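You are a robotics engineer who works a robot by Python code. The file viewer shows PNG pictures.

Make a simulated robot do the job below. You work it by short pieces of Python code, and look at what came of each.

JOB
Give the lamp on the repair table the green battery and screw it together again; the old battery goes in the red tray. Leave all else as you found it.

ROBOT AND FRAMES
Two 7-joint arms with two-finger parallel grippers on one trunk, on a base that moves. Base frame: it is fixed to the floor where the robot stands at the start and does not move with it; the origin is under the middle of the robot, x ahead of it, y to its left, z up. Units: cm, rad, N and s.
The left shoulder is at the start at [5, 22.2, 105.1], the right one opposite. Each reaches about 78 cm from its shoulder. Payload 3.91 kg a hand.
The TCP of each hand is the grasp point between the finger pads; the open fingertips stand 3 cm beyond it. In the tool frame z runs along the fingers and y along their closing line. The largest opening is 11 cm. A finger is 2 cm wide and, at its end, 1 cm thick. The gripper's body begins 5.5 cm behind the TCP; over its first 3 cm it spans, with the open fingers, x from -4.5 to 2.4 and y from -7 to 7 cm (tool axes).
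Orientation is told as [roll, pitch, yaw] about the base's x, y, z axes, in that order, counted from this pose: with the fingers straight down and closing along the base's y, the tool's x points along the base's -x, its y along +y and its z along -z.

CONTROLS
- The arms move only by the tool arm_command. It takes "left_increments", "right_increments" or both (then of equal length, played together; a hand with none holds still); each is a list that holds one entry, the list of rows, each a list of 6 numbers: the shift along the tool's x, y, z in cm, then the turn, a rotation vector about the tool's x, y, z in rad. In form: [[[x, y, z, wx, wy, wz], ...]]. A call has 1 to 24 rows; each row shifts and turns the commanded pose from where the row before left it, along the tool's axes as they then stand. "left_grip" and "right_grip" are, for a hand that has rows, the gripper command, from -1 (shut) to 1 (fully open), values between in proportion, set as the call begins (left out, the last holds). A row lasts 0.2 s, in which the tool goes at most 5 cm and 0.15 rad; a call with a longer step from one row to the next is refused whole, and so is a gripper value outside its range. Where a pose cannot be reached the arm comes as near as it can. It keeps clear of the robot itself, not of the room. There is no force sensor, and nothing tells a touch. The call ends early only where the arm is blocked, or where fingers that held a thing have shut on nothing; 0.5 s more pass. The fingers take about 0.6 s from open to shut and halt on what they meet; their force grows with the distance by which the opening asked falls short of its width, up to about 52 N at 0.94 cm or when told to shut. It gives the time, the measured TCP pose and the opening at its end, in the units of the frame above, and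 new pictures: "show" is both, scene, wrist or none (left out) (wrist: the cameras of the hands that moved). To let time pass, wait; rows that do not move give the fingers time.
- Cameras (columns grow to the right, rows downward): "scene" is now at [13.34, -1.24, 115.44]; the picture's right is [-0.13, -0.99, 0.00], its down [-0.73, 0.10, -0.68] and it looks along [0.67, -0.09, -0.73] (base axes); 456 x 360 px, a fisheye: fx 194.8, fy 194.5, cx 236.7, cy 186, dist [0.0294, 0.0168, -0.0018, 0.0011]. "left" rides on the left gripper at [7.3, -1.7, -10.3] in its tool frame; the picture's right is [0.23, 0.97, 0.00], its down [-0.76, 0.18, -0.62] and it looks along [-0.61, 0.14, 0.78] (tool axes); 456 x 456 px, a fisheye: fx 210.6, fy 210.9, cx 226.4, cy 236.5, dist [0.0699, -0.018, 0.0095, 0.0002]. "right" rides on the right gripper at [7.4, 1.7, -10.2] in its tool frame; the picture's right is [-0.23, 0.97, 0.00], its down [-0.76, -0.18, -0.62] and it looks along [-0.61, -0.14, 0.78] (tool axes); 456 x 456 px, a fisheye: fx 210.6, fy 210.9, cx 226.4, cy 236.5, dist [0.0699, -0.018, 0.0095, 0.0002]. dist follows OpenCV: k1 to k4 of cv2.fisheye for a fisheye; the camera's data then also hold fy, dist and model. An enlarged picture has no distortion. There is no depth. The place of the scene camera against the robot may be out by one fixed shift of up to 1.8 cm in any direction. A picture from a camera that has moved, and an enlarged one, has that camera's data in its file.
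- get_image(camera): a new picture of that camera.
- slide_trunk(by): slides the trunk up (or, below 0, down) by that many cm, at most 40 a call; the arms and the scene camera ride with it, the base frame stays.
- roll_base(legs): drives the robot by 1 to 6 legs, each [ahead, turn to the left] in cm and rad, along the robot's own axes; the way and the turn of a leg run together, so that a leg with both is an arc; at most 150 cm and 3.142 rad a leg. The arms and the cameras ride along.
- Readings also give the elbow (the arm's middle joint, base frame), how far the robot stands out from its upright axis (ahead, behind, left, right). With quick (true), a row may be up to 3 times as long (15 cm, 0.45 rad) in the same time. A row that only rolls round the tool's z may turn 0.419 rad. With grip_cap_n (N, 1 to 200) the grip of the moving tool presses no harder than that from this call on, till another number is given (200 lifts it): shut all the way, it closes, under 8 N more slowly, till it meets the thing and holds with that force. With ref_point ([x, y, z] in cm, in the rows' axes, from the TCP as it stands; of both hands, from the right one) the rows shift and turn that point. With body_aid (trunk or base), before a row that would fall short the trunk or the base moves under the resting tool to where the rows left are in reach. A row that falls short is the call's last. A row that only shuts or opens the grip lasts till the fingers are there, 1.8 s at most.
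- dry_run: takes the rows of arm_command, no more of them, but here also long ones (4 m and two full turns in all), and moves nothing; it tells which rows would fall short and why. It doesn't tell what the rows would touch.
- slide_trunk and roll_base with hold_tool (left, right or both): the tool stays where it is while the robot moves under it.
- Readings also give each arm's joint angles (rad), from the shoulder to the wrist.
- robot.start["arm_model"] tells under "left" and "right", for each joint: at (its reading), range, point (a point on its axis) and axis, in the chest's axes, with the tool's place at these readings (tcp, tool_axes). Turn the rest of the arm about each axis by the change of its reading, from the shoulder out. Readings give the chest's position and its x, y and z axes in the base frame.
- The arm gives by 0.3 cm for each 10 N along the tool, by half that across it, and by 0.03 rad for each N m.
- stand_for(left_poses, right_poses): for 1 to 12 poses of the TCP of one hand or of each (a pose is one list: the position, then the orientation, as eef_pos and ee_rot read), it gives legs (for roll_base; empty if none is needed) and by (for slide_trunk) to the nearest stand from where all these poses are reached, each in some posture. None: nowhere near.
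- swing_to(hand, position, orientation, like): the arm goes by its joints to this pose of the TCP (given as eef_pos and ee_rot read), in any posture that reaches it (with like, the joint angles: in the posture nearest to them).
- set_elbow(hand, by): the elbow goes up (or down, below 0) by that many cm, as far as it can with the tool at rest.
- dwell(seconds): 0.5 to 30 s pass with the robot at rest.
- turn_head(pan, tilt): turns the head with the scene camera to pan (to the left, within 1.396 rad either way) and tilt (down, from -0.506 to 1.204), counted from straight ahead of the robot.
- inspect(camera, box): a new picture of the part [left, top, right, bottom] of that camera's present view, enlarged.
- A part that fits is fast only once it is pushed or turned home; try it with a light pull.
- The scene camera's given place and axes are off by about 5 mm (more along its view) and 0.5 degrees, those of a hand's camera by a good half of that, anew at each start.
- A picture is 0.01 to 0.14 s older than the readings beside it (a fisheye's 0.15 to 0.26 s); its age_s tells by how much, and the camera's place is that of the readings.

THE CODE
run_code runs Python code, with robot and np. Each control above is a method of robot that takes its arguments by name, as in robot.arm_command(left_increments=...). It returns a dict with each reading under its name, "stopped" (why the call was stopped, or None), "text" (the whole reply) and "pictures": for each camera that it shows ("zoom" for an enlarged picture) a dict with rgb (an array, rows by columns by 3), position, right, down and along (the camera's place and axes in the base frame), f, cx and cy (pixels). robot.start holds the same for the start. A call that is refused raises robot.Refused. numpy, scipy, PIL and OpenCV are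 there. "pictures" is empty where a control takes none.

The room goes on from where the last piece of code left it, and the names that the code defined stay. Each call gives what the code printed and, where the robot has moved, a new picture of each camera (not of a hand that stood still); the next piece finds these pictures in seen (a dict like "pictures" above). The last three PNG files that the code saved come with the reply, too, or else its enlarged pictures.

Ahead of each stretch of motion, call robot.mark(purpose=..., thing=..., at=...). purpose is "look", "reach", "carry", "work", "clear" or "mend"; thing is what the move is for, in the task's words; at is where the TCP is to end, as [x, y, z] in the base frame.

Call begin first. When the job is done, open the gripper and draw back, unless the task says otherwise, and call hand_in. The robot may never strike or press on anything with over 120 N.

Request:
begin()

```text
The code runs in /workdir/runs/start0.
clock: 0.0
left_eef_pos: [44.75, 12.67, 106.0]
left_ee_rot: [0.003, -0.001, 0.002]
left_opening: 11.02
left_joint angles: [1.979, 0.52, -1.487, 1.499, -1.225, 1.871, -2.093]
left_elbow: [29.55, 35.43, 115.86]
right_eef_pos: [29.92, -16.51, 102.43]
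right_ee_rot: [0.001, 0.001, 0.001]
right_opening: 11.01
right_joint angles: [-0.251, 2.527, 0.714, 2.192, -0.661, 1.248, -2.194]
right_elbow: [12.75, -38.21, 129.1]
trunk travel left (down, up): [-29.3, 19.0]
robot x, y, heading: [-0.01, -0.31, 0.0]
stands out: [49.5, 29.3, 41.7, 45.4]
chest position: [0.02, -0.04, 105.13]
chest axes: [[1.0, 0.0, 0.0], [0.0, 1.0, 0.0], [0.0, 0.0, 1.0]]
head pan, tilt: [-0.131, 0.824]
at 0 s; pictures: scene, right, left
```

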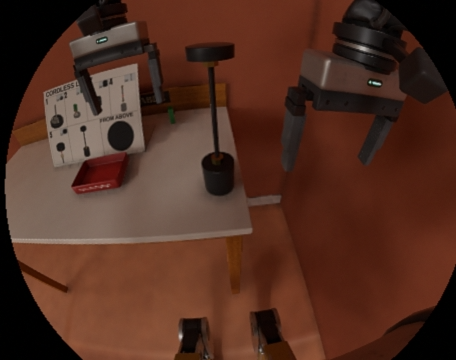

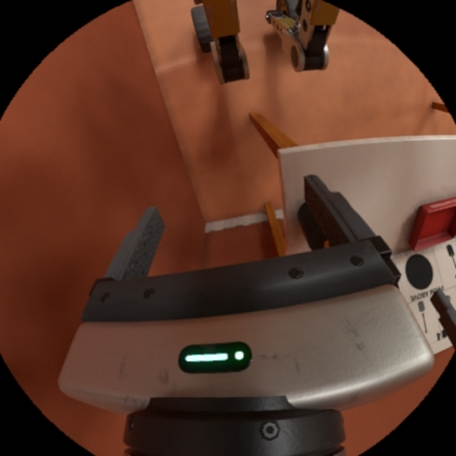

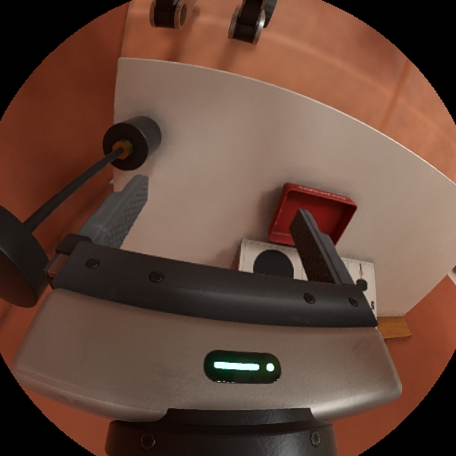

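```python
print(robot.start.keys())
print(robot.start['text'])
print(robot.start['arm_model'])
r=robot.inspect(camera='scene', box=[35,55,155,175])
print(r['text'], {k:v for k,v in r['pictures']['zoom'].items() if k!='rgb'})
r=robot.inspect(camera='scene', box=[140,35,300,205])
r=robot.inspect(camera='scene', box=[140,80,200,140])
```

```text
dict_keys(['stopped', 'text', 'clock', 'left_eef_pos', 'left_ee_rot', 'left_opening', 'left_joint angles', 'left_elbow', 'right_eef_pos', 'right_ee_rot', 'right_opening', 'right_joint angles', 'right_elbow', 'trunk travel left (down, up)', 'robot x, y, heading', 'stands out', 'chest position', 'chest axes', 'head pan, tilt', 'pictures', 'arm_model'])
clock: 0.0
left_eef_pos: [44.75, 12.67, 106.0]
left_ee_rot: [0.003, -0.001, 0.002]
left_opening: 11.02
left_joint angles: [1.979, 0.52, -1.487, 1.499, -1.225, 1.871, -2.093]
left_elbow: [29.55, 35.43, 115.86]
right_eef_pos: [29.92, -16.51, 102.43]
right_ee_rot: [0.001, 0.001, 0.001]
right_opening: 11.01
right_joint angles: [-0.251, 2.527, 0.714, 2.192, -0.661, 1.248, -2.194]
right_elbow: [12.75, -38.21, 129.1]
trunk travel left (down, up): [-29.3, 19.0]
robot x, y, heading: [-0.01, -0.31, 0.0]
stands out: [49.5, 29.3, 41.7, 45.4]
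chest position: [0.02, -0.04, 105.13]
chest axes: [[1.0, 0.0, 0.0], [0.0, 1.0, 0.0], [0.0, 0.0, 1.0]]
head pan, tilt: [-0.131, 0.824]
{'left': {'at': [1.97833, 0.51958, -1.48685, 1.49906, -1.22574, 1.87169, -2.09317], 'range': [[-1.15192, 2.96706], [-0.40143, 2.56563], [-2.56563, 2.56563], [0.03491, 2.51327], [-2.86234, 2.86234], [-2.00713, 2.00713], [-3.00197, 3.00197]], 'point': [[5.0, 15.78, 0.0], [5.0, 22.22, 0.0], [12.12, 26.66, 3.07], [29.56, 35.27, 10.79], [35.49, 28.76, 14.17], [44.83, 12.56, 19.98], [44.83, 12.56, 14.48]], 'axis': [[0.0, -1.0, 0.0], [-0.3964, 0.0, 0.9181], [-0.797, -0.4964, -0.3441], [0.4332, -0.0727, -0.8984], [-0.477, 0.8272, -0.297], [0.8662, 0.4997, 0.0007], [-0.0009, 0.0002, 1.0]], 'slides': [False, False, False, False, False, False, False], 'tcp': [44.84, 12.55, 0.98], 'tool_axes': [[-1.0, -0.0009, -0.0009], [-0.0009, 1.0, -0.0002], [0.0009, -0.0002, -1.0]]}, 'right': {'at': [-0.25063, 2.52793, 0.71419, 2.19213, -0.66235, 1.24826, -2.1944], 'range': [[-1.15192, 2.96706], [-0.40143, 2.56563], [-2.56563, 2.56563], [0.03491, 2.51327], [-2.86234, 2.86234], [-2.00713, 2.00713], [-3.00197, 3.00197]], 'point': [[5.0, -15.78, 0.0], [5.0, -22.22, 0.0], [6.81, -27.37, 7.07], [12.69, -38.29, 23.93], [19.08, -31.5, 22.51], [29.91, -16.41, 16.31], [29.91, -16.4, 10.81]], 'axis': [[0.0, -1.0, 0.0], [-0.9687, 0.0, 0.2481], [0.2028, -0.5759, 0.792], [-0.5266, 0.6178, 0.584], [0.5533, 0.7706, -0.3163], [-0.8121, 0.5835, 0.0008], [-0.0003, 0.0011, -1.0]], 'slides': [False, False, False, False, False, False, False], 'tcp': [29.91, -16.39, -2.69], 'tool_axes': [[-1.0, -0.0007, 0.0003], [-0.0007, 1.0, 0.0011], [-0.0003, 0.0011, -1.0]]}}
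1.12 times; it has an f, cx and cy of its own {'position': array([ 13.34,  -1.24, 115.44]), 'right': array([-0.1314, -0.9913,  0.    ]), 'down': array([-0.7273,  0.0964, -0.6795]), 'along': array([ 0.6736, -0.0893, -0.7337]), 'f': 218.7, 'cx': 468.9, 'cy': 468.9, 'age_s': 0.227}
at 0 s; pictures: 002_zoom.png, 003_zoom.png, 004_zoom.png
```

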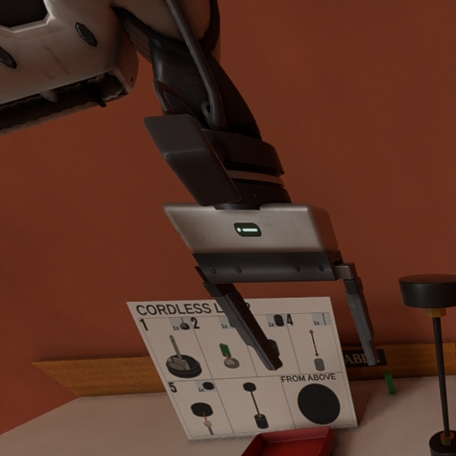

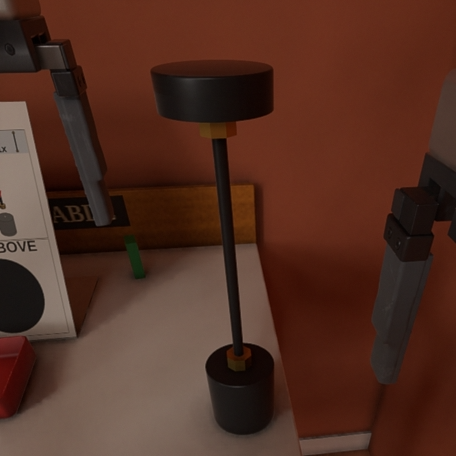

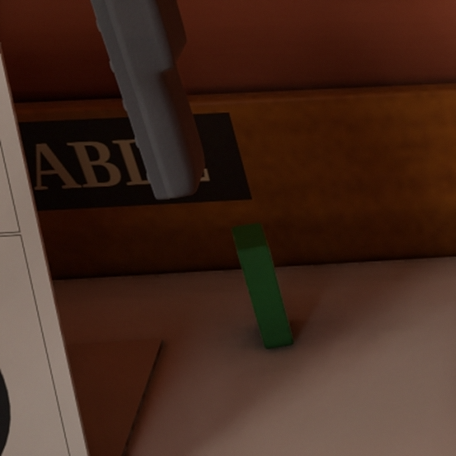

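```python
r=robot.inspect(camera='scene', box=[42,88,92,138])
r=robot.inspect(camera='scene', box=[88,70,143,125])
r=robot.inspect(camera='scene', box=[45,118,100,173])
```

```text
at 0 s; pictures: 005_zoom.png, 006_zoom.png, 007_zoom.png
```

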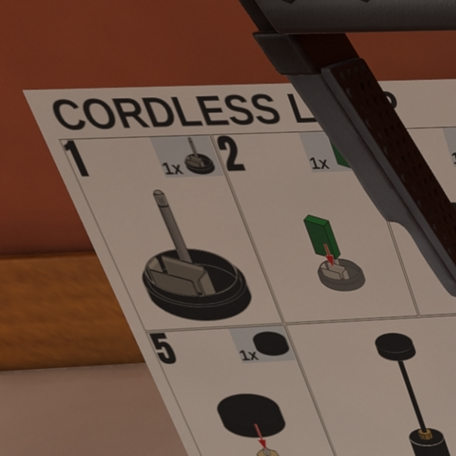

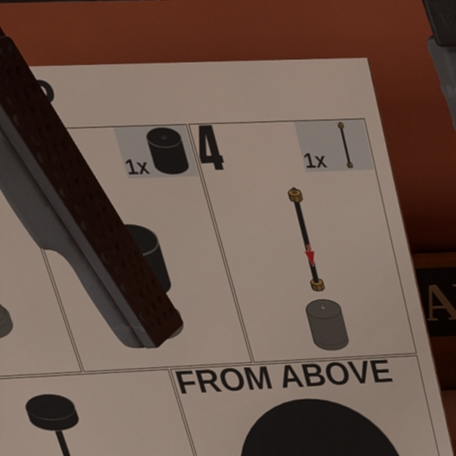

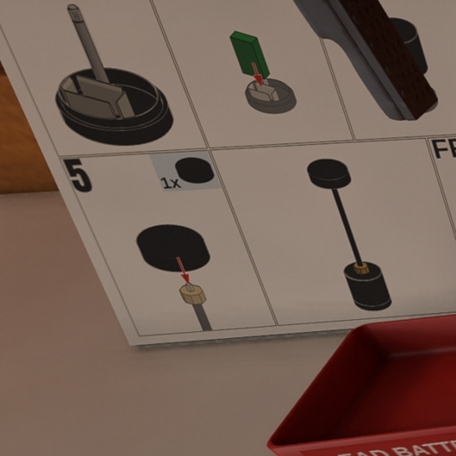

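```python
from PIL import Image
import cv2
def zoom(cam, box, name=None, gain=1.0, gamma=1.0, scale=2):
    r=robot.inspect(camera=cam, box=box)
    p=r['pictures']['zoom']
    if name:
        save(p['rgb'],name,gain,gamma,scale)
    return p
def save(rgb,name,gain=1.0,gamma=1.0,scale=2):
    im=np.clip((rgb/255.*gain),0,1)**gamma*255
    im=Image.fromarray(im.astype(np.uint8))
    im=im.resize((int(im.width*scale),int(im.height*scale)),Image.BICUBIC)
    im.save(name)
z=zoom('scene',[44,100,72,130],'a.png',1.5,0.8)
z=zoom('scene',[64,96,90,122],'b.png',1.5,0.8)
z=zoom('scene',[110,82,140,114],'c.png',1.5,0.8)
```

```text
at 0 s; pictures: a.png, b.png, c.png
```

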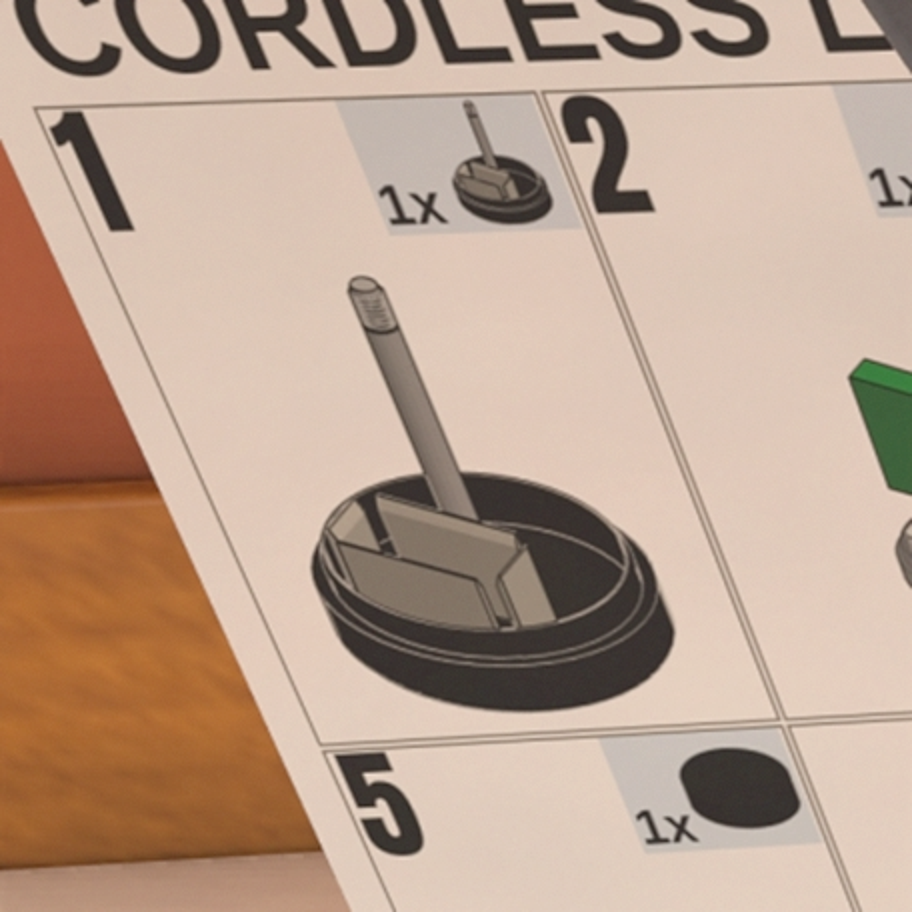

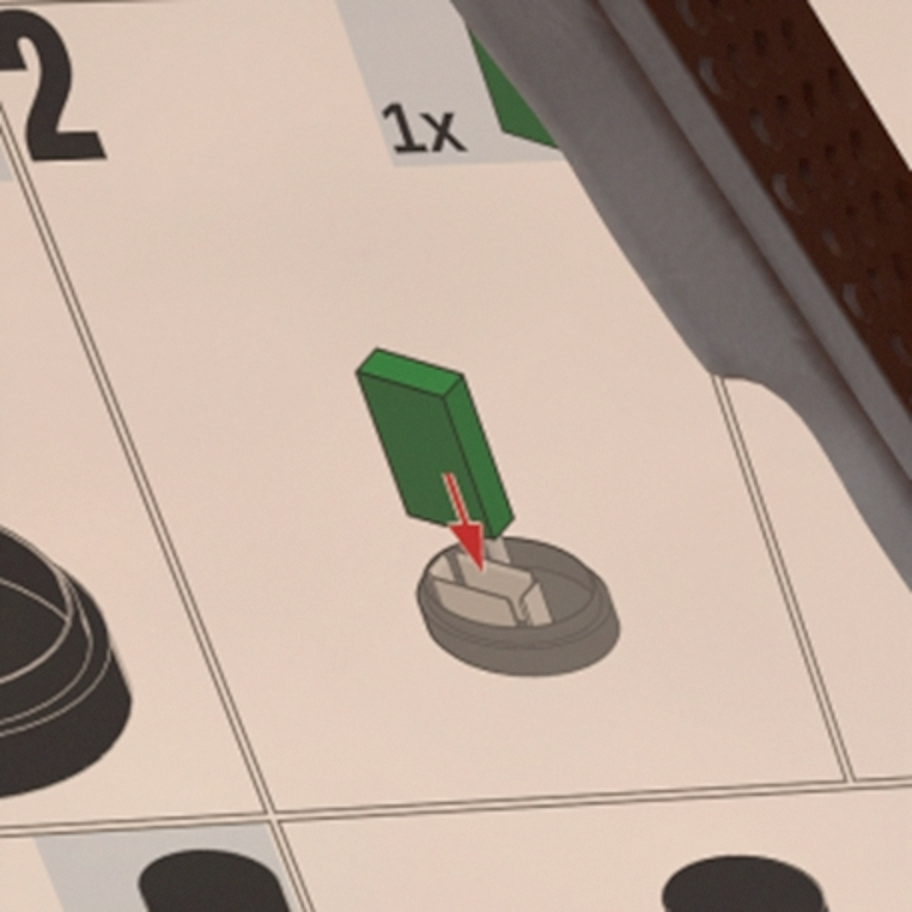

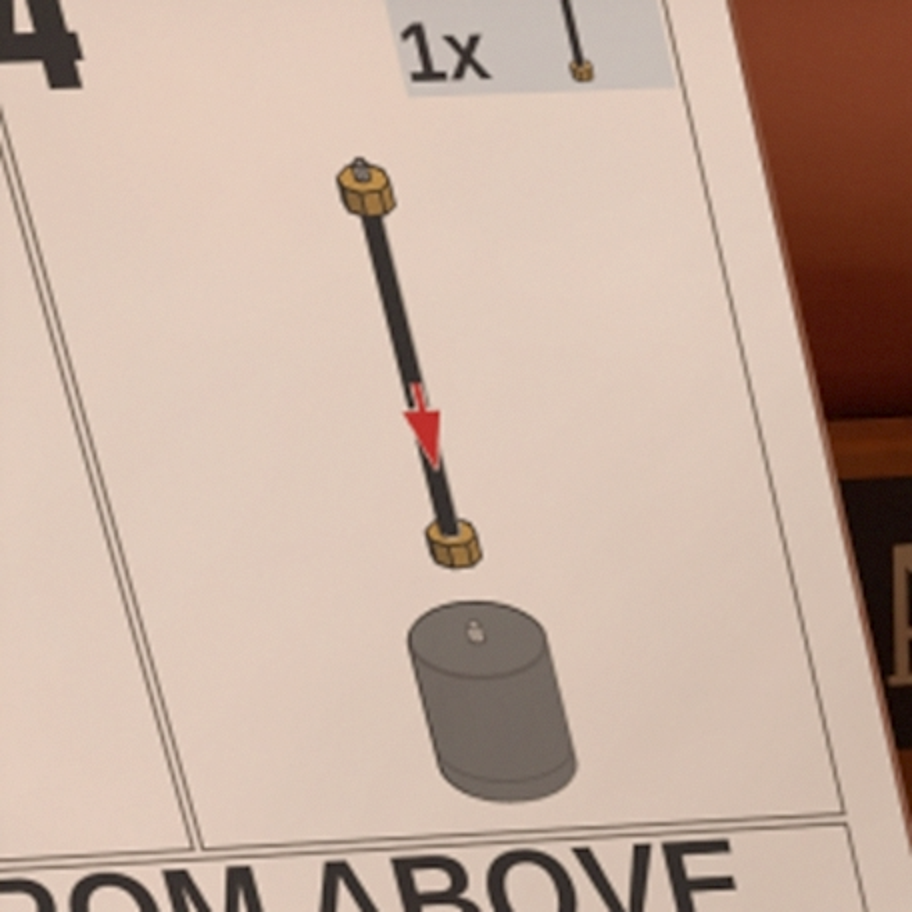

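```python
zb=zoom('scene',[190,142,246,198],'a.png',1.8,0.7)
zh=zoom('scene',[182,30,238,86],'b.png',1.8,0.7)
zl=zoom('left',[95,105,171,181],'c.png',1.3,0.7)
```

```text
at 0 s; pictures: a.png, b.png, c.png
```

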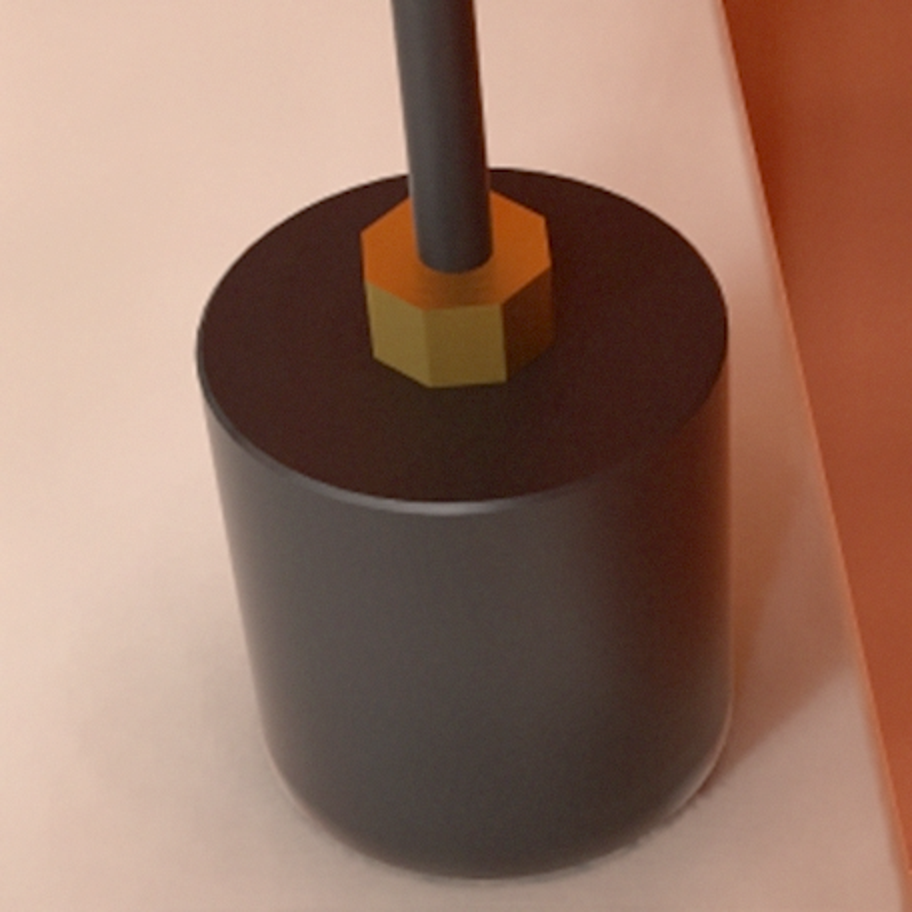

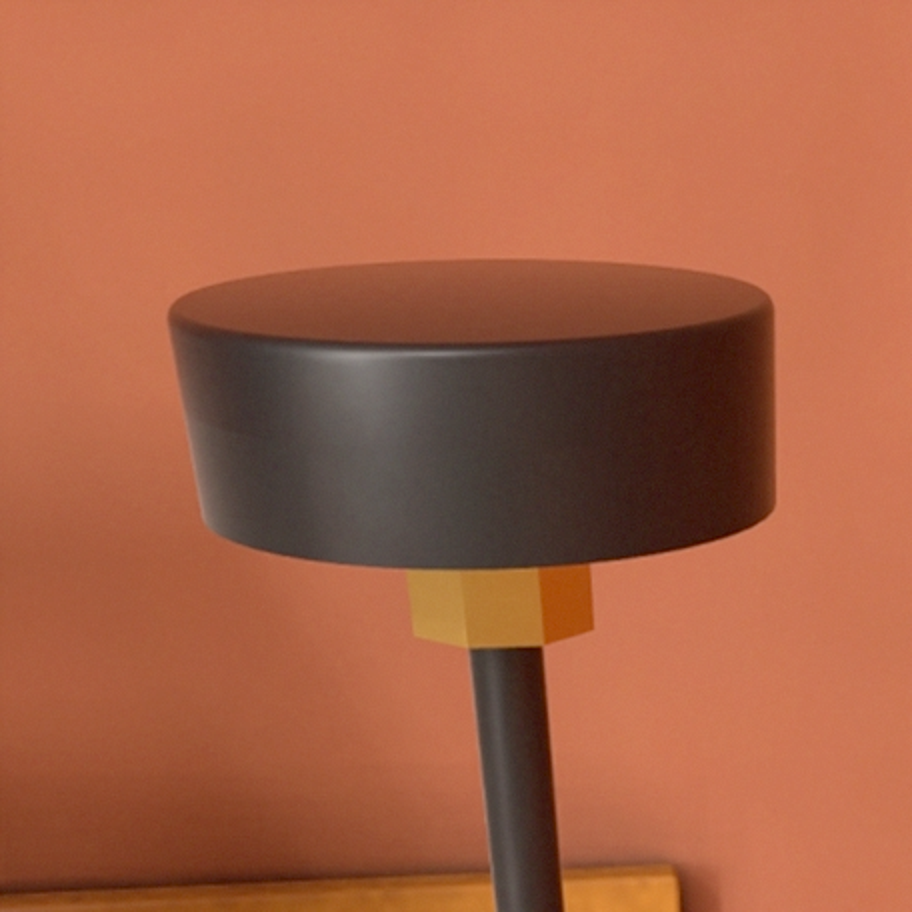

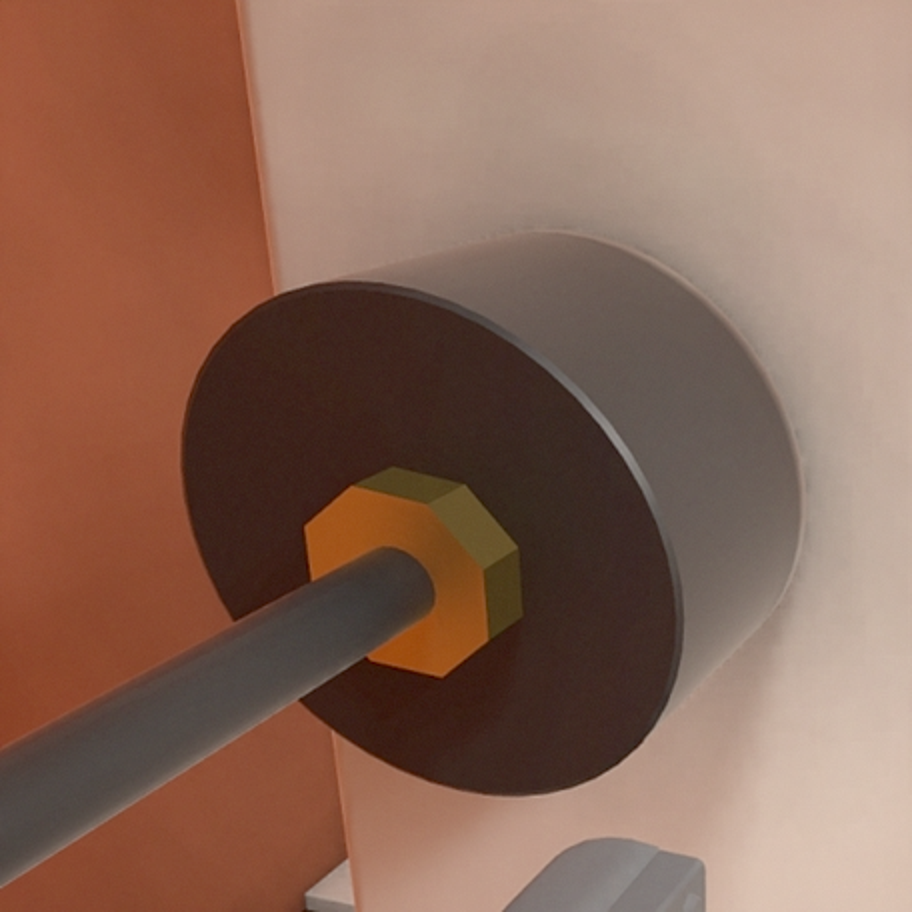

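```python
from scipy.spatial.transform import Rotation as Rot
from scipy.optimize import least_squares
np.set_printoptions(precision=3,suppress=True,linewidth=150)
def info(p): return {k:v for k,v in p.items() if k!='rgb'}
def camR(p): return np.array([p['right'],p['down'],p['along']]).T
def ray(p,u,v):
    fx=p['f']; fy=p.get('fy',fx)
    x=(u-p['cx'])/fx; y=(v-p['cy'])/fy
    if p.get('dist') is not None:
        k=p['dist']; td=np.hypot(x,y); t=td
        for _ in range(30):
            t-= (t*(1+k[0]*t**2+k[1]*t**4+k[2]*t**6+k[3]*t**8)-td)/(1+3*k[0]*t**2+5*k[1]*t**4+7*k[2]*t**6+9*k[3]*t**8)
        d=np.array([np.sin(t)*x/max(td,1e-9),np.sin(t)*y/max(td,1e-9),np.cos(t)])
    else:
        d=np.array([x,y,1.]); d/=np.linalg.norm(d)
    d=camR(p)@d
    return np.array(p['position'],float),d/np.linalg.norm(d)
def proj(p,P):
    P=np.atleast_2d(P).astype(float)
    c=(P-p['position'])@camR(p)
    fx=p['f']; fy=p.get('fy',fx)
    if p.get('dist') is not None:
        k=p['dist']; r=np.hypot(c[:,0],c[:,1]); t=np.arctan2(r,c[:,2])
        td=t*(1+k[0]*t**2+k[1]*t**4+k[2]*t**6+k[3]*t**8)
        x=td*c[:,0]/r; y=td*c[:,1]/r
    else:
        x=c[:,0]/c[:,2]; y=c[:,1]/c[:,2]
    return np.stack([x*fx+p['cx'],y*fy+p['cy']],1)
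def ray2(p,U,V,s=2): return ray(p,U/s,V/s)
def tri(rays):
    A=np.zeros((3,3));b=np.zeros(3)
    for o,d in rays:
        M=np.eye(3)-np.outer(d,d);A+=M;b+=M@o
    P=np.linalg.solve(A,b)
    return P,[round(float(np.linalg.norm(np.cross(P-o,d))),2) for o,d in rays]
def atz(r,z):
    o,d=r; return o+d*(z-o[2])/d[2]
for p in (zb,zh,zl): print(info(p))
S0=robot.start['pictures']
for k in S0: print(k,info(S0[k]))
# nut top centre
print(tri([ray2(zb,457,246),ray2(zl,397,581)]))
```

```text
{'position': array([ 13.34,  -1.24, 115.44]), 'right': array([-0.131, -0.991,  0.   ]), 'down': array([-0.727,  0.096, -0.679]), 'along': array([ 0.674, -0.089, -0.734]), 'f': 1535.0, 'cx': 380.8, 'cy': 359.0, 'age_s': 0.227}
{'position': array([ 13.34,  -1.24, 115.44]), 'right': array([-0.131, -0.991,  0.   ]), 'down': array([-0.727,  0.096, -0.679]), 'along': array([ 0.674, -0.089, -0.734]), 'f': 977.0, 'cx': 399.2, 'cy': 1001.8, 'age_s': 0.227}
{'position': array([ 37.37,  10.85, 116.22]), 'right': array([-0.228,  0.974,  0.001]), 'down': array([0.761, 0.178, 0.624]), 'along': array([ 0.608,  0.143, -0.781]), 'f': 871.4, 'cx': 694.0, 'cy': 693.7, 'age_s': 0.194}
scene {'position': array([ 13.34,  -1.24, 115.44]), 'right': array([-0.131, -0.991,  0.   ]), 'down': array([-0.727,  0.096, -0.679]), 'along': array([ 0.674, -0.089, -0.734]), 'f': 194.8, 'cx': 236.7, 'cy': 186.0, 'fy': 194.5, 'dist': array([ 0.029,  0.017, -0.002,  0.001]), 'model': 'fisheye', 'age_s': 0.227}
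right {'position': array([ 22.43, -14.71, 112.61]), 'right': array([0.227, 0.974, 0.001]), 'down': array([ 0.762, -0.179,  0.622]), 'along': array([ 0.606, -0.141, -0.783]), 'f': 210.6, 'cx': 226.4, 'cy': 236.5, 'fy': 210.9, 'dist': array([ 0.07 , -0.018,  0.009,  0.   ]), 'model': 'fisheye', 'age_s': 0.218}
left {'position': array([ 37.37,  10.85, 116.22]), 'right': array([-0.228,  0.974,  0.001]), 'down': array([0.761, 0.178, 0.624]), 'along': array([ 0.608,  0.143, -0.781]), 'f': 210.6, 'cx': 226.4, 'cy': 236.5, 'fy': 210.9, 'dist': array([ 0.07 , -0.018,  0.009,  0.   ]), 'model': 'fisheye', 'age_s': 0.194}
(array([47.124, -1.582, 88.917]), [0.13, 0.13])
at 0 s; pictures: none, as the robot has not moved
```

```python
def fitcirc(obs,x0,fixed=None):
    # obs: list of rays; circle horizontal: cx,cy,z,r
    x0=np.array(x0,float); fixed=fixed or []
    free=[i for i in range(4) if i not in fixed]
    def f(v):
        x=x0.copy(); x[free]=v
        return [np.linalg.norm(atz(r,x[2])[:2]-x[:2])-x[3] for r in obs]
    s=least_squares(f,x0[free]); x=x0.copy(); x[free]=s.x
    return x,np.abs(s.fun).max()
top_s=[(197,350),(230,268),(300,208),(380,177),(520,169),(620,195),(700,255),(727,320),(450,510),(300,478),(230,425)]
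top_l=[(182,450),(215,345),(280,293),(360,281),(450,305),(550,362),(630,450),(680,580),(670,715),(600,780),(510,796),(400,770),(320,715),(220,590)]
print('cover top',fitcirc([ray2(zb,*q) for q in top_s]+[ray2(zl,*q) for q in top_l],[47,-1.6,87,3.7]))
bot_s=[(275,780),(330,840),(410,872),(490,878),(580,860),(660,812),(715,755)]
bot_l=[(560,231),(640,250),(720,315),(780,400),(803,490),(790,570)]
print('bottom',fitcirc([ray2(zb,*q) for q in bot_s]+[ray2(zl,*q) for q in bot_l],[47,-1.6,78,3.7]))
nut_s=[(362,235),(367,280),(425,310),(503,305),(552,265),(546,219)]
nut_l=[(304,526),(352,486),(428,505),(484,570),(489,640),(443,678)]
for q in nut_s: print(atz(ray2(zb,*q),88.9))
for q in nut_l: print(atz(ray2(zl,*q),88.9))
def on_cyl(r,c,R):
    o,d=r; a=d[:2]@d[:2]; oc=o[:2]-np.array(c[:2]); b=2*oc@d[:2]; cc=oc@oc-R*R
    D=max(b*b-4*a*cc,0); t=(-b-np.sqrt(D))/2/a; return o+t*d
def axis_dist(r,c):
    o,d=r; t=(np.array(c[:2])-o[:2])@d[:2]/(d[:2]@d[:2]); P=o+t*d
    n=np.array([-d[1],d[0]]);n/=np.linalg.norm(n)
    return round(float((P[:2]-c[:2])@n),3),round(float(P[2]),2)
C=np.array([47.1,-1.65])
print('nut',on_cyl(ray2(zb,465,308),C,1.2),on_cyl(ray2(zb,468,385),C,1.2))
print('head',[axis_dist(ray2(zh,*q),C) for q in [(168,315),(774,305),(202,520),(776,510),(414,636),(594,630),(471,655),(544,655),(494,905),(562,905)]])
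print(on_cyl(ray2(zh,480,352),C,4.3),on_cyl(ray2(zh,490,569),C,4.3),on_cyl(ray2(zh,505,648),C,1.3))
print('stem',[axis_dist(ray2(zb,*q),C) for q in [(393,5),(474,5),(414,240),(492,240)]])
```

```text
cover top (array([47.26 , -1.59 , 87.322,  3.684]), np.float64(0.23333040168301178))
bottom (array([47.184, -1.559, 79.263,  3.398]), np.float64(0.4166324507779149))
[47.431 -0.2   88.9  ]
[46.445 -0.225 88.9  ]
[45.707 -0.969 88.9  ]
[45.674 -2.015 88.9  ]
[46.435 -2.742 88.9  ]
[47.451 -2.745 88.9  ]
[46.728 -2.932 88.9  ]
[46.019 -2.192 88.9  ]
[46.032 -1.168 88.9  ]
[46.755 -0.465 88.9  ]
[47.757 -0.476 88.9  ]
[48.49  -1.201 88.9  ]
nut [45.909 -1.506 88.711] [45.917 -1.451 87.337]
head [(4.082, 111.81), (-3.712, 111.8), (4.12, 109.71), (-3.72, 109.64), (1.478, 108.24), (-1.092, 108.24), (0.699, 107.98), (-0.348, 107.95), (0.744, 104.68), (-0.314, 104.63)]
[ 42.805  -1.448 111.855] [ 42.812  -1.327 109.806] [ 45.817  -1.439 108.329]
stem [(0.698, 92.79), (-0.333, 92.7), (0.744, 89.01), (-0.32, 88.89)]
at 0 s; pictures: none, as the robot has not moved
```

```python
s=S0['scene']
save(s['rgb'],'a.png',1.6,0.7,2.5)
save(S0['left']['rgb'],'b.png',1.2,0.7,2)
save(S0['right']['rgb'],'c.png',1.2,0.7,2)
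for n,q in dict(fr=(251,228),fl=(15,238),br=(227,108),batt=(172,124),tray1=(73,192),tray2=(119,187),tray3=(128,163),card1=(54,167),card2=(144,151)).items(): print(n,atz(ray(s,*q),79))
for q in [(280,205),(300,270),(325,355),(250,207)]: print('floor',atz(ray(s,*q),0))
for q in [(205,232),(170,120),(135,5)]: print('floor',atz(ray(S0['right'],*q),0))
```

```text
fr [34.154 -7.105 79.   ]
fl [34.25  64.021 79.   ]
br [93.833 -7.602 79.   ]
batt [83.577 15.429 79.   ]
tray1 [50.984 45.425 79.   ]
tray2 [50.819 27.645 79.   ]
tray3 [61.415 27.69  79.   ]
card1 [66.554 64.949 79.   ]
card2 [66.907 23.242 79.   ]
floor [ 95.677 -45.047   0.   ]
floor [ 44.192 -44.657   0.   ]
floor [ -8.749 -45.786   0.   ]
floor [ 97.074 -22.237   0.   ]
floor [102.593 -48.074   0.   ]
floor [ 29.128 -45.709   0.   ]
floor [-32.982 -45.016   0.   ]
at 0 s; pictures: a.png, b.png, c.png
```

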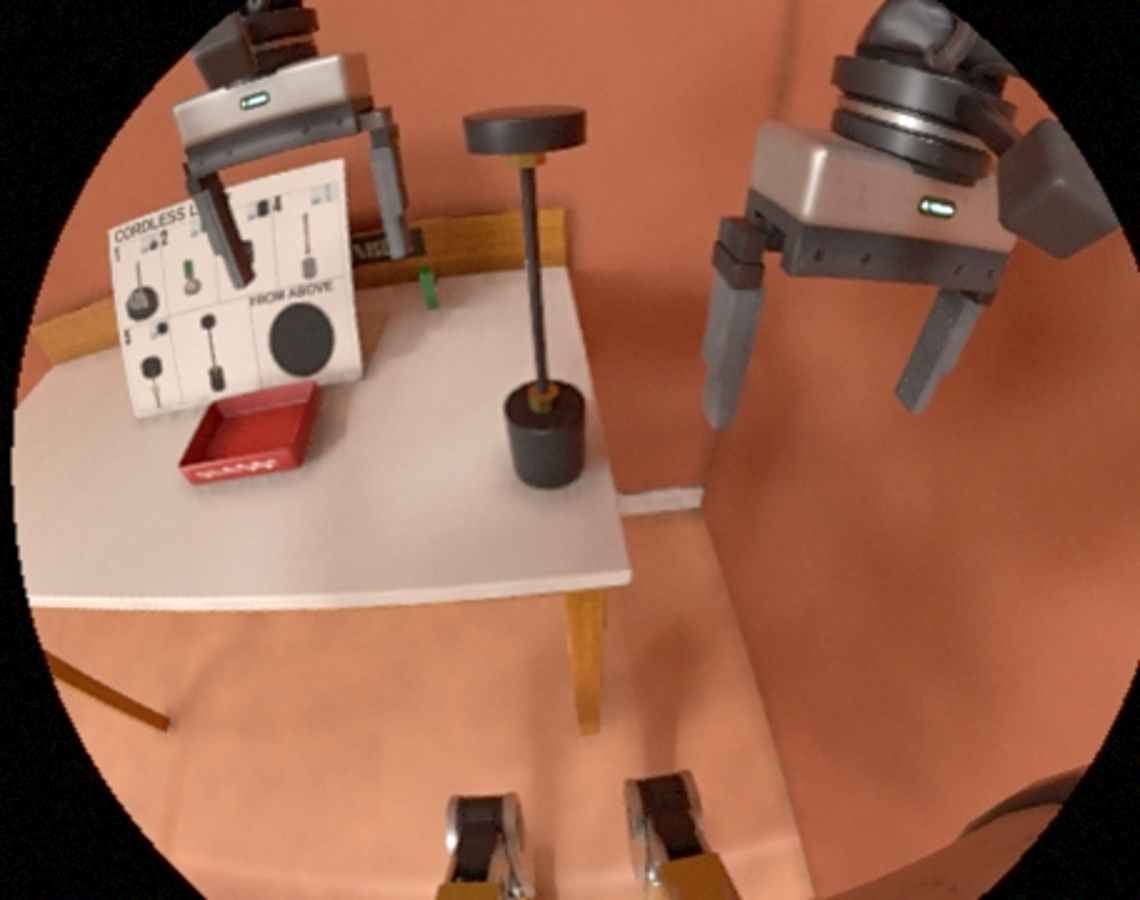

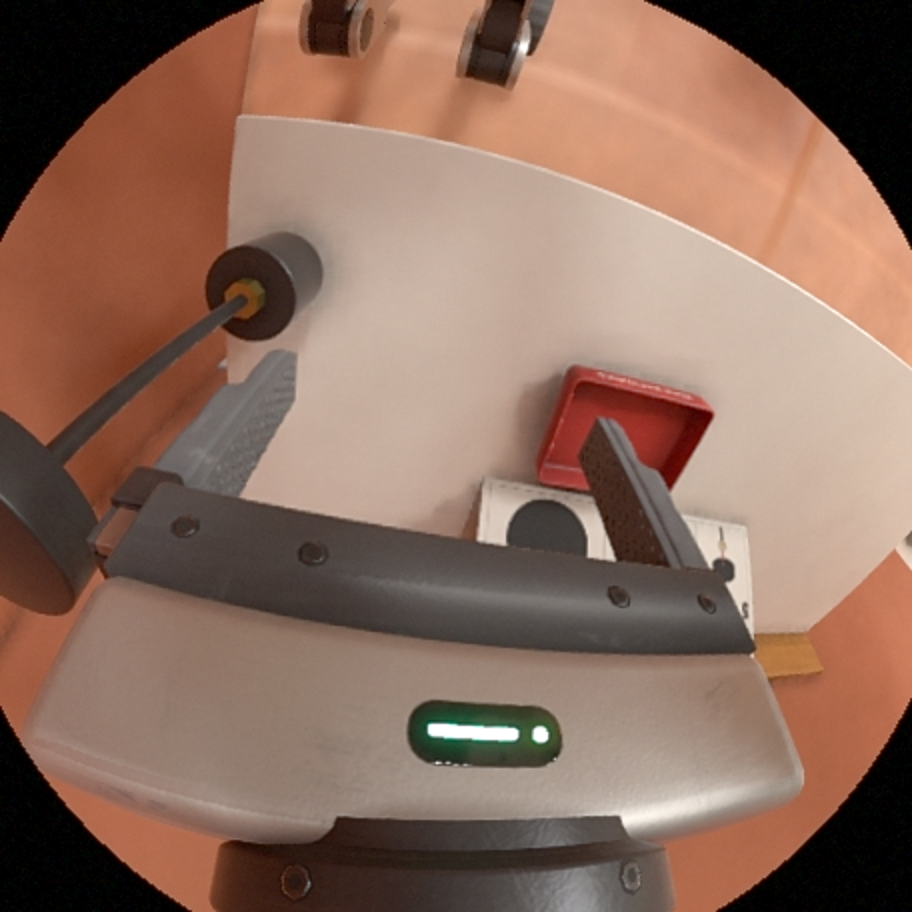

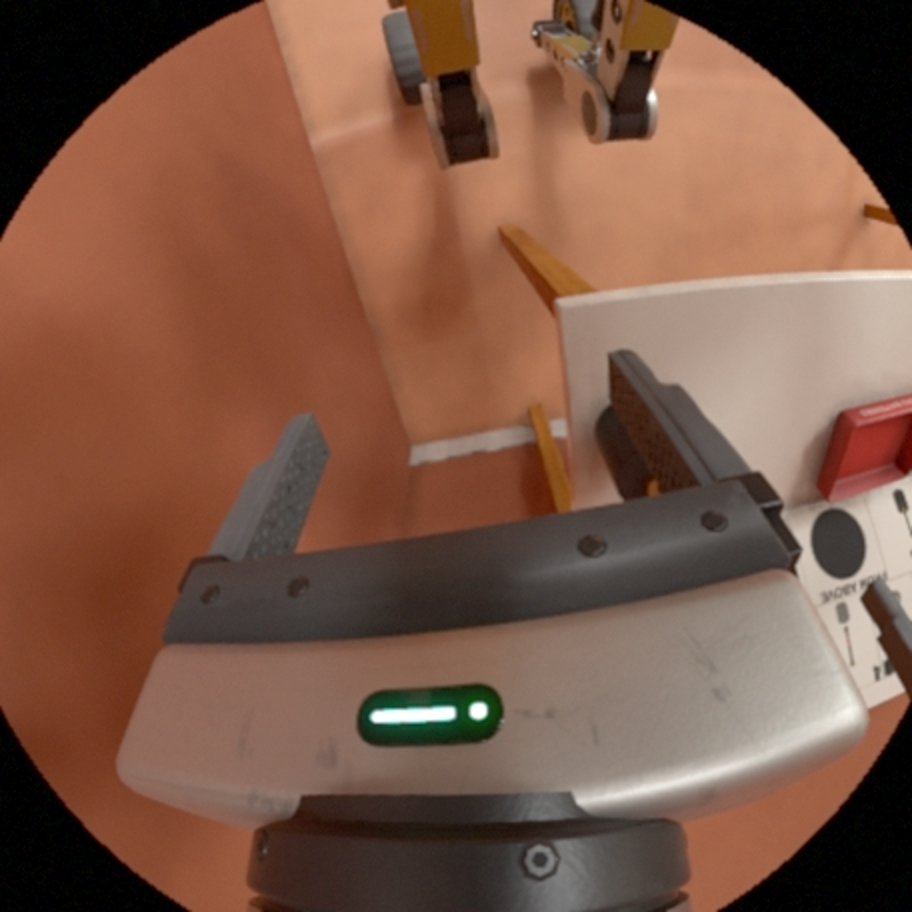

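```python
def montage(ps,name,gain=1.5,gamma=0.7,cols=2,scale=1):
    ims=[(np.clip(p['rgb']/255.*gain,0,1)**gamma*255).astype(np.uint8) for p in ps]
    rows=(len(ims)+cols-1)//cols
    M=np.zeros((456*rows,456*cols,3),np.uint8)
    for i,im in enumerate(ims):
        M[(i//cols)*456:(i//cols)*456+im.shape[0],(i%cols)*456:(i%cols)*456+im.shape[1]]=im
    im=Image.fromarray(M)
    if scale!=1: im=im.resize((int(im.width*scale),int(im.height*scale)),Image.BICUBIC)
    im.save(name)
z1=zoom('scene',[220,185,300,265],'a.png',1.6,0.7)
z2=zoom('right',[195,135,305,245],'b.png',1.2,0.7)
z3=zoom('left',[100,35,150,85],'c.png',1.2,0.7)
for p in (z1,z2,z3): print(p['rgb'].shape,p['f'])
```

```text
(456, 456, 3) 1019.7
(456, 456, 3) 789.6
(456, 456, 3) 735.4
at 0 s; pictures: a.png, b.png, c.png
```

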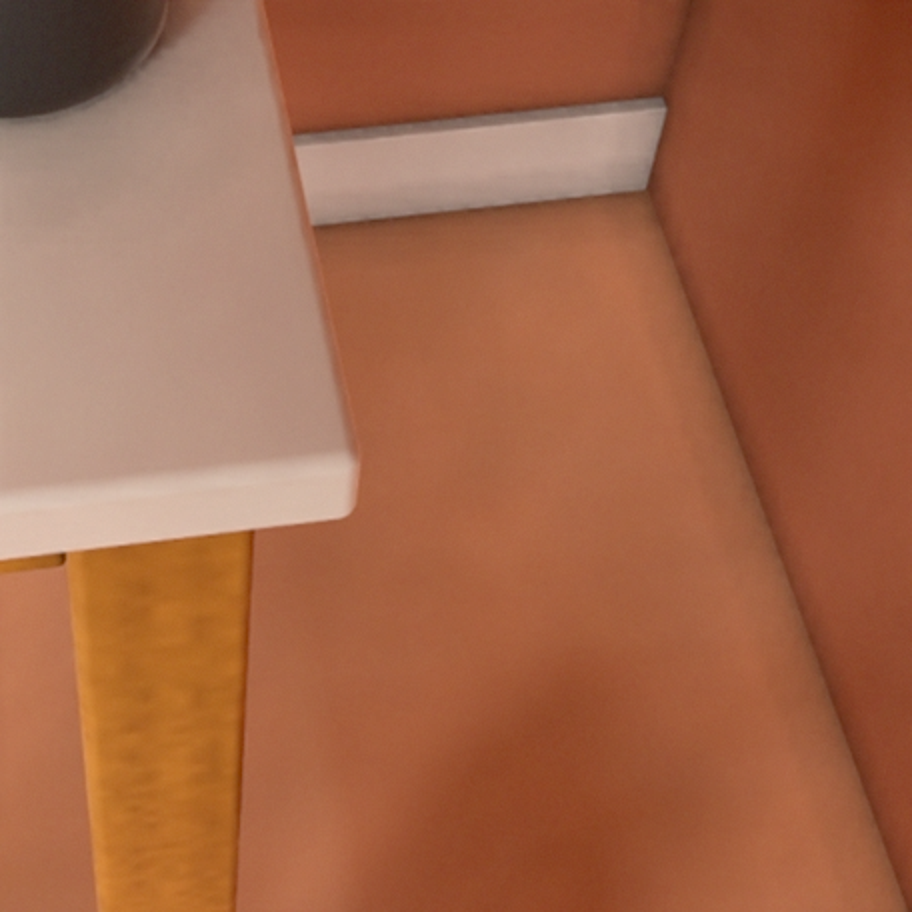

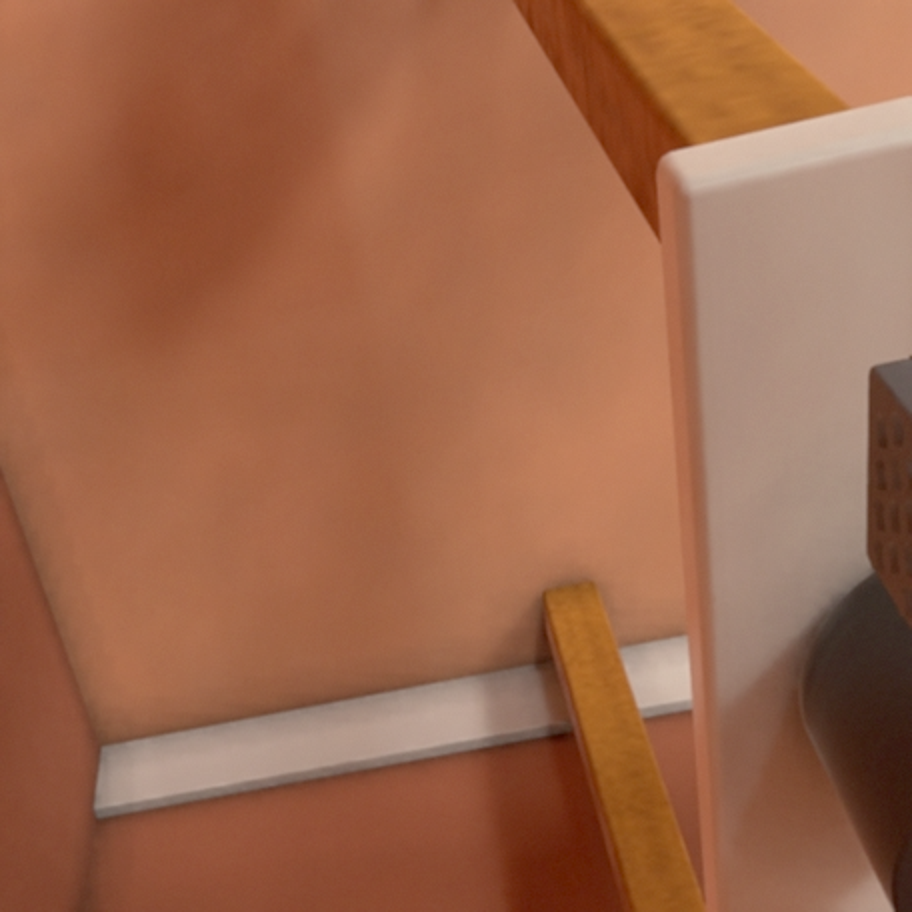

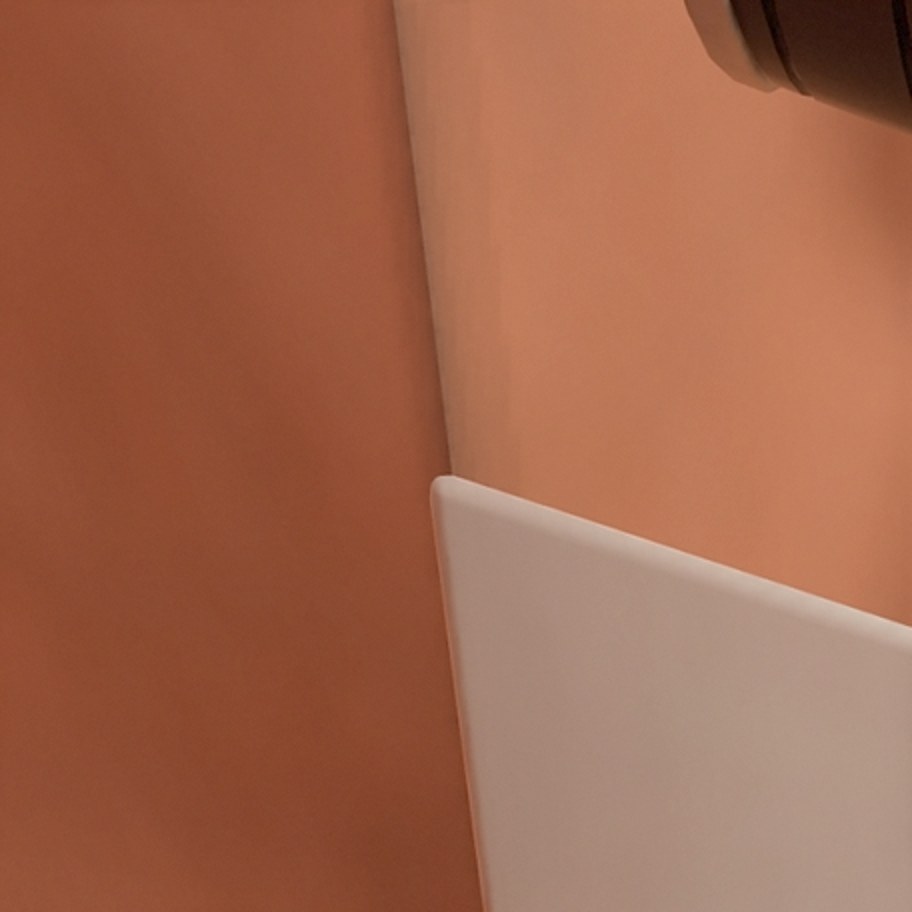

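```python
print('corner',tri([ray2(z1,355,460),ray2(z2,688,194),ray2(z3,434,480)]),tri([ray2(z2,688,194),ray2(z3,434,480)]))
print('wall',atz(ray2(z1,647,189),0),atz(ray2(z1,908,908),0),atz(ray2(z2,101,745),0),atz(ray2(z2,2,470),0),atz(ray2(z3,394,2),0),atz(ray2(z3,452,470),0))
print('leg',atz(ray(s,591/2.5,734/2.5),0),atz(ray2(S0['right'],507,228),0))
print('knees',tri([ray(s,483/2.5,797/2.5),ray2(S0['left'],488,86),ray2(S0['right'],628,140)]),tri([ray(s,660/2.5,774/2.5),ray2(S0['left'],330,55),ray2(S0['right'],468,162)]))
zf1=zoom('scene',[265,125,320,180],'a.png',1.8,0.7)
zf2=zoom('scene',[345,115,400,170],'b.png',1.8,0.7)
zf3=zoom('scene',[80,75,170,122],'c.png',1.8,0.7)
```

```text
corner (array([34.333, -7.866, 78.235]), [0.35, 0.26, 0.14]) (array([34.27 , -8.074, 78.06 ]), [0.06, 0.06])
wall [ 97.753 -45.553   0.   ] [ 47.638 -45.656   0.   ] [ 95.779 -45.358   0.   ] [ 69.456 -45.406   0.   ] [ 12.849 -45.783   0.   ] [ 27.507 -45.924   0.   ]
leg [36.5   -4.139  0.   ] [36.612 -3.945  0.   ]
knees (array([20.507, 13.081, 41.632]), [0.29, 0.8, 0.52]) (array([ 20.459, -11.837,  42.465]), [0.14, 0.3, 0.43])
at 0 s; pictures: a.png, b.png, c.png
```

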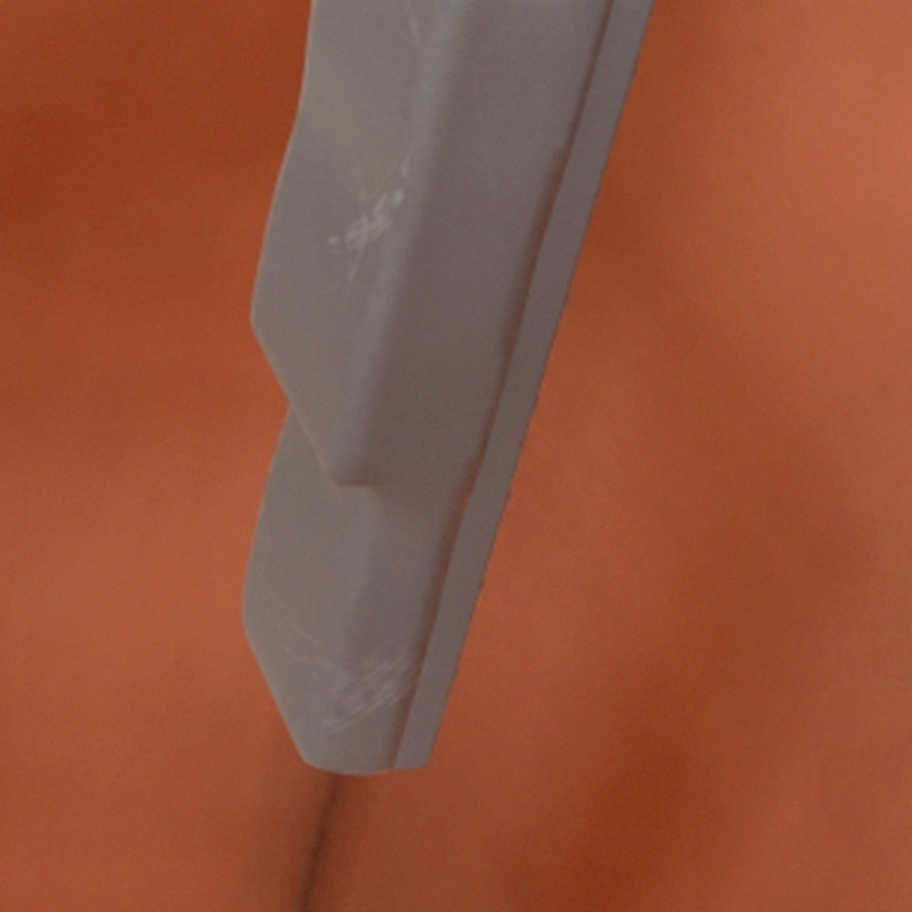

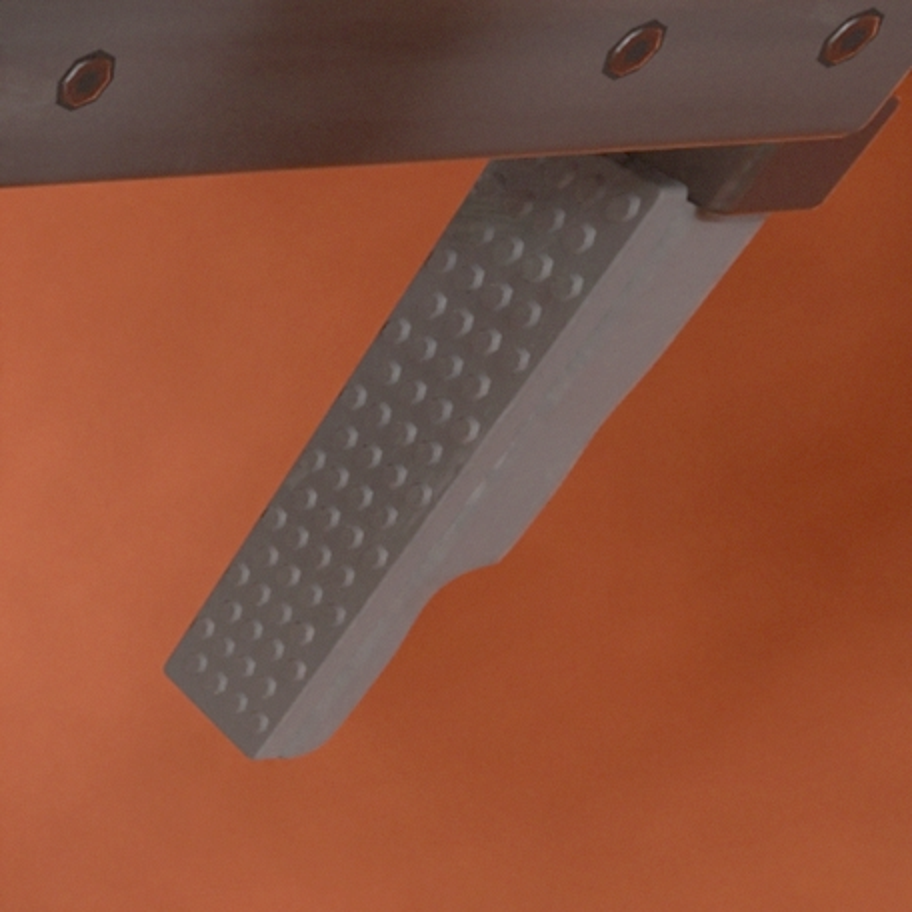

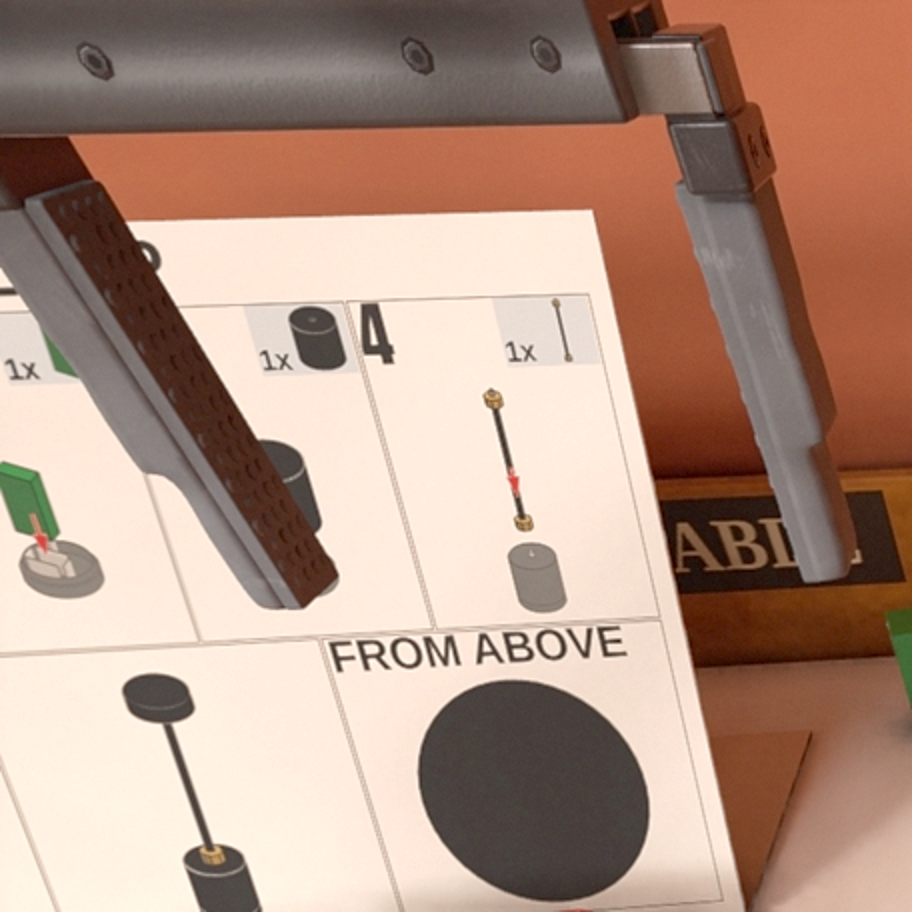

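```python
zl1=zoom('left',[115,165,165,215]); zl2=zoom('left',[278,195,328,245])
zr1=zoom('right',[128,195,178,245]); zr2=zoom('right',[290,165,340,215])
montage([zl1,zl2],'a.png',1.2,0.7,2,1.5); montage([zr1,zr2],'b.png',1.2,0.7,2,1.5)
R0=np.diag([-1.,1,-1])
def rpy2R(r): return Rot.from_euler('xyz',r).as_matrix()@R0
def R2rpy(R): return Rot.from_matrix(R@R0).as_euler('xyz')
ST=robot.start
def pose(h,st=None):
    st=st or ST
    return np.array(st[h+'_eef_pos'],float),rpy2R(st[h+'_ee_rot'])
for h,zs in (('left',[zl1,zl2]),('right',[zr1,zr2])):
    p,R=pose(h)
    for i,z in enumerate(zs):
        y=[-5.5,5.5][i]
        print(h,y,(proj(z,[p+R@[1,y,3],p+R@[-1,y,3]])+[456*i,0])*1.5)
p,R=pose('right')
print(proj(zf1,[p+R@[1,5.5,3]])*2,proj(zf2,[p+R@[1,-5.5,3],p+R@[-1,-5.5,3]])*2)
p,R=pose('left')
print(proj(zf3,[p+R@[1,5.5,3],p+R@[-1,5.5,3],p+R@[1,-5.5,3]])*2)
```

```text
left -5.5 [[521.484 216.941]
 [520.663 510.942]]
left 5.5 [[993.572 208.773]
 [855.144 467.56 ]]
right -5.5 [[336.363 230.861]
 [476.092 489.79 ]]
right 5.5 [[818.445 243.177]
 [819.831 532.379]]
[[523.055 814.786]] [[278.53  793.709]
 [186.402 700.614]]
[[358.843 641.148]
 [393.564 605.197]
 [841.154 615.643]]
at 0 s; pictures: a.png, b.png
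```

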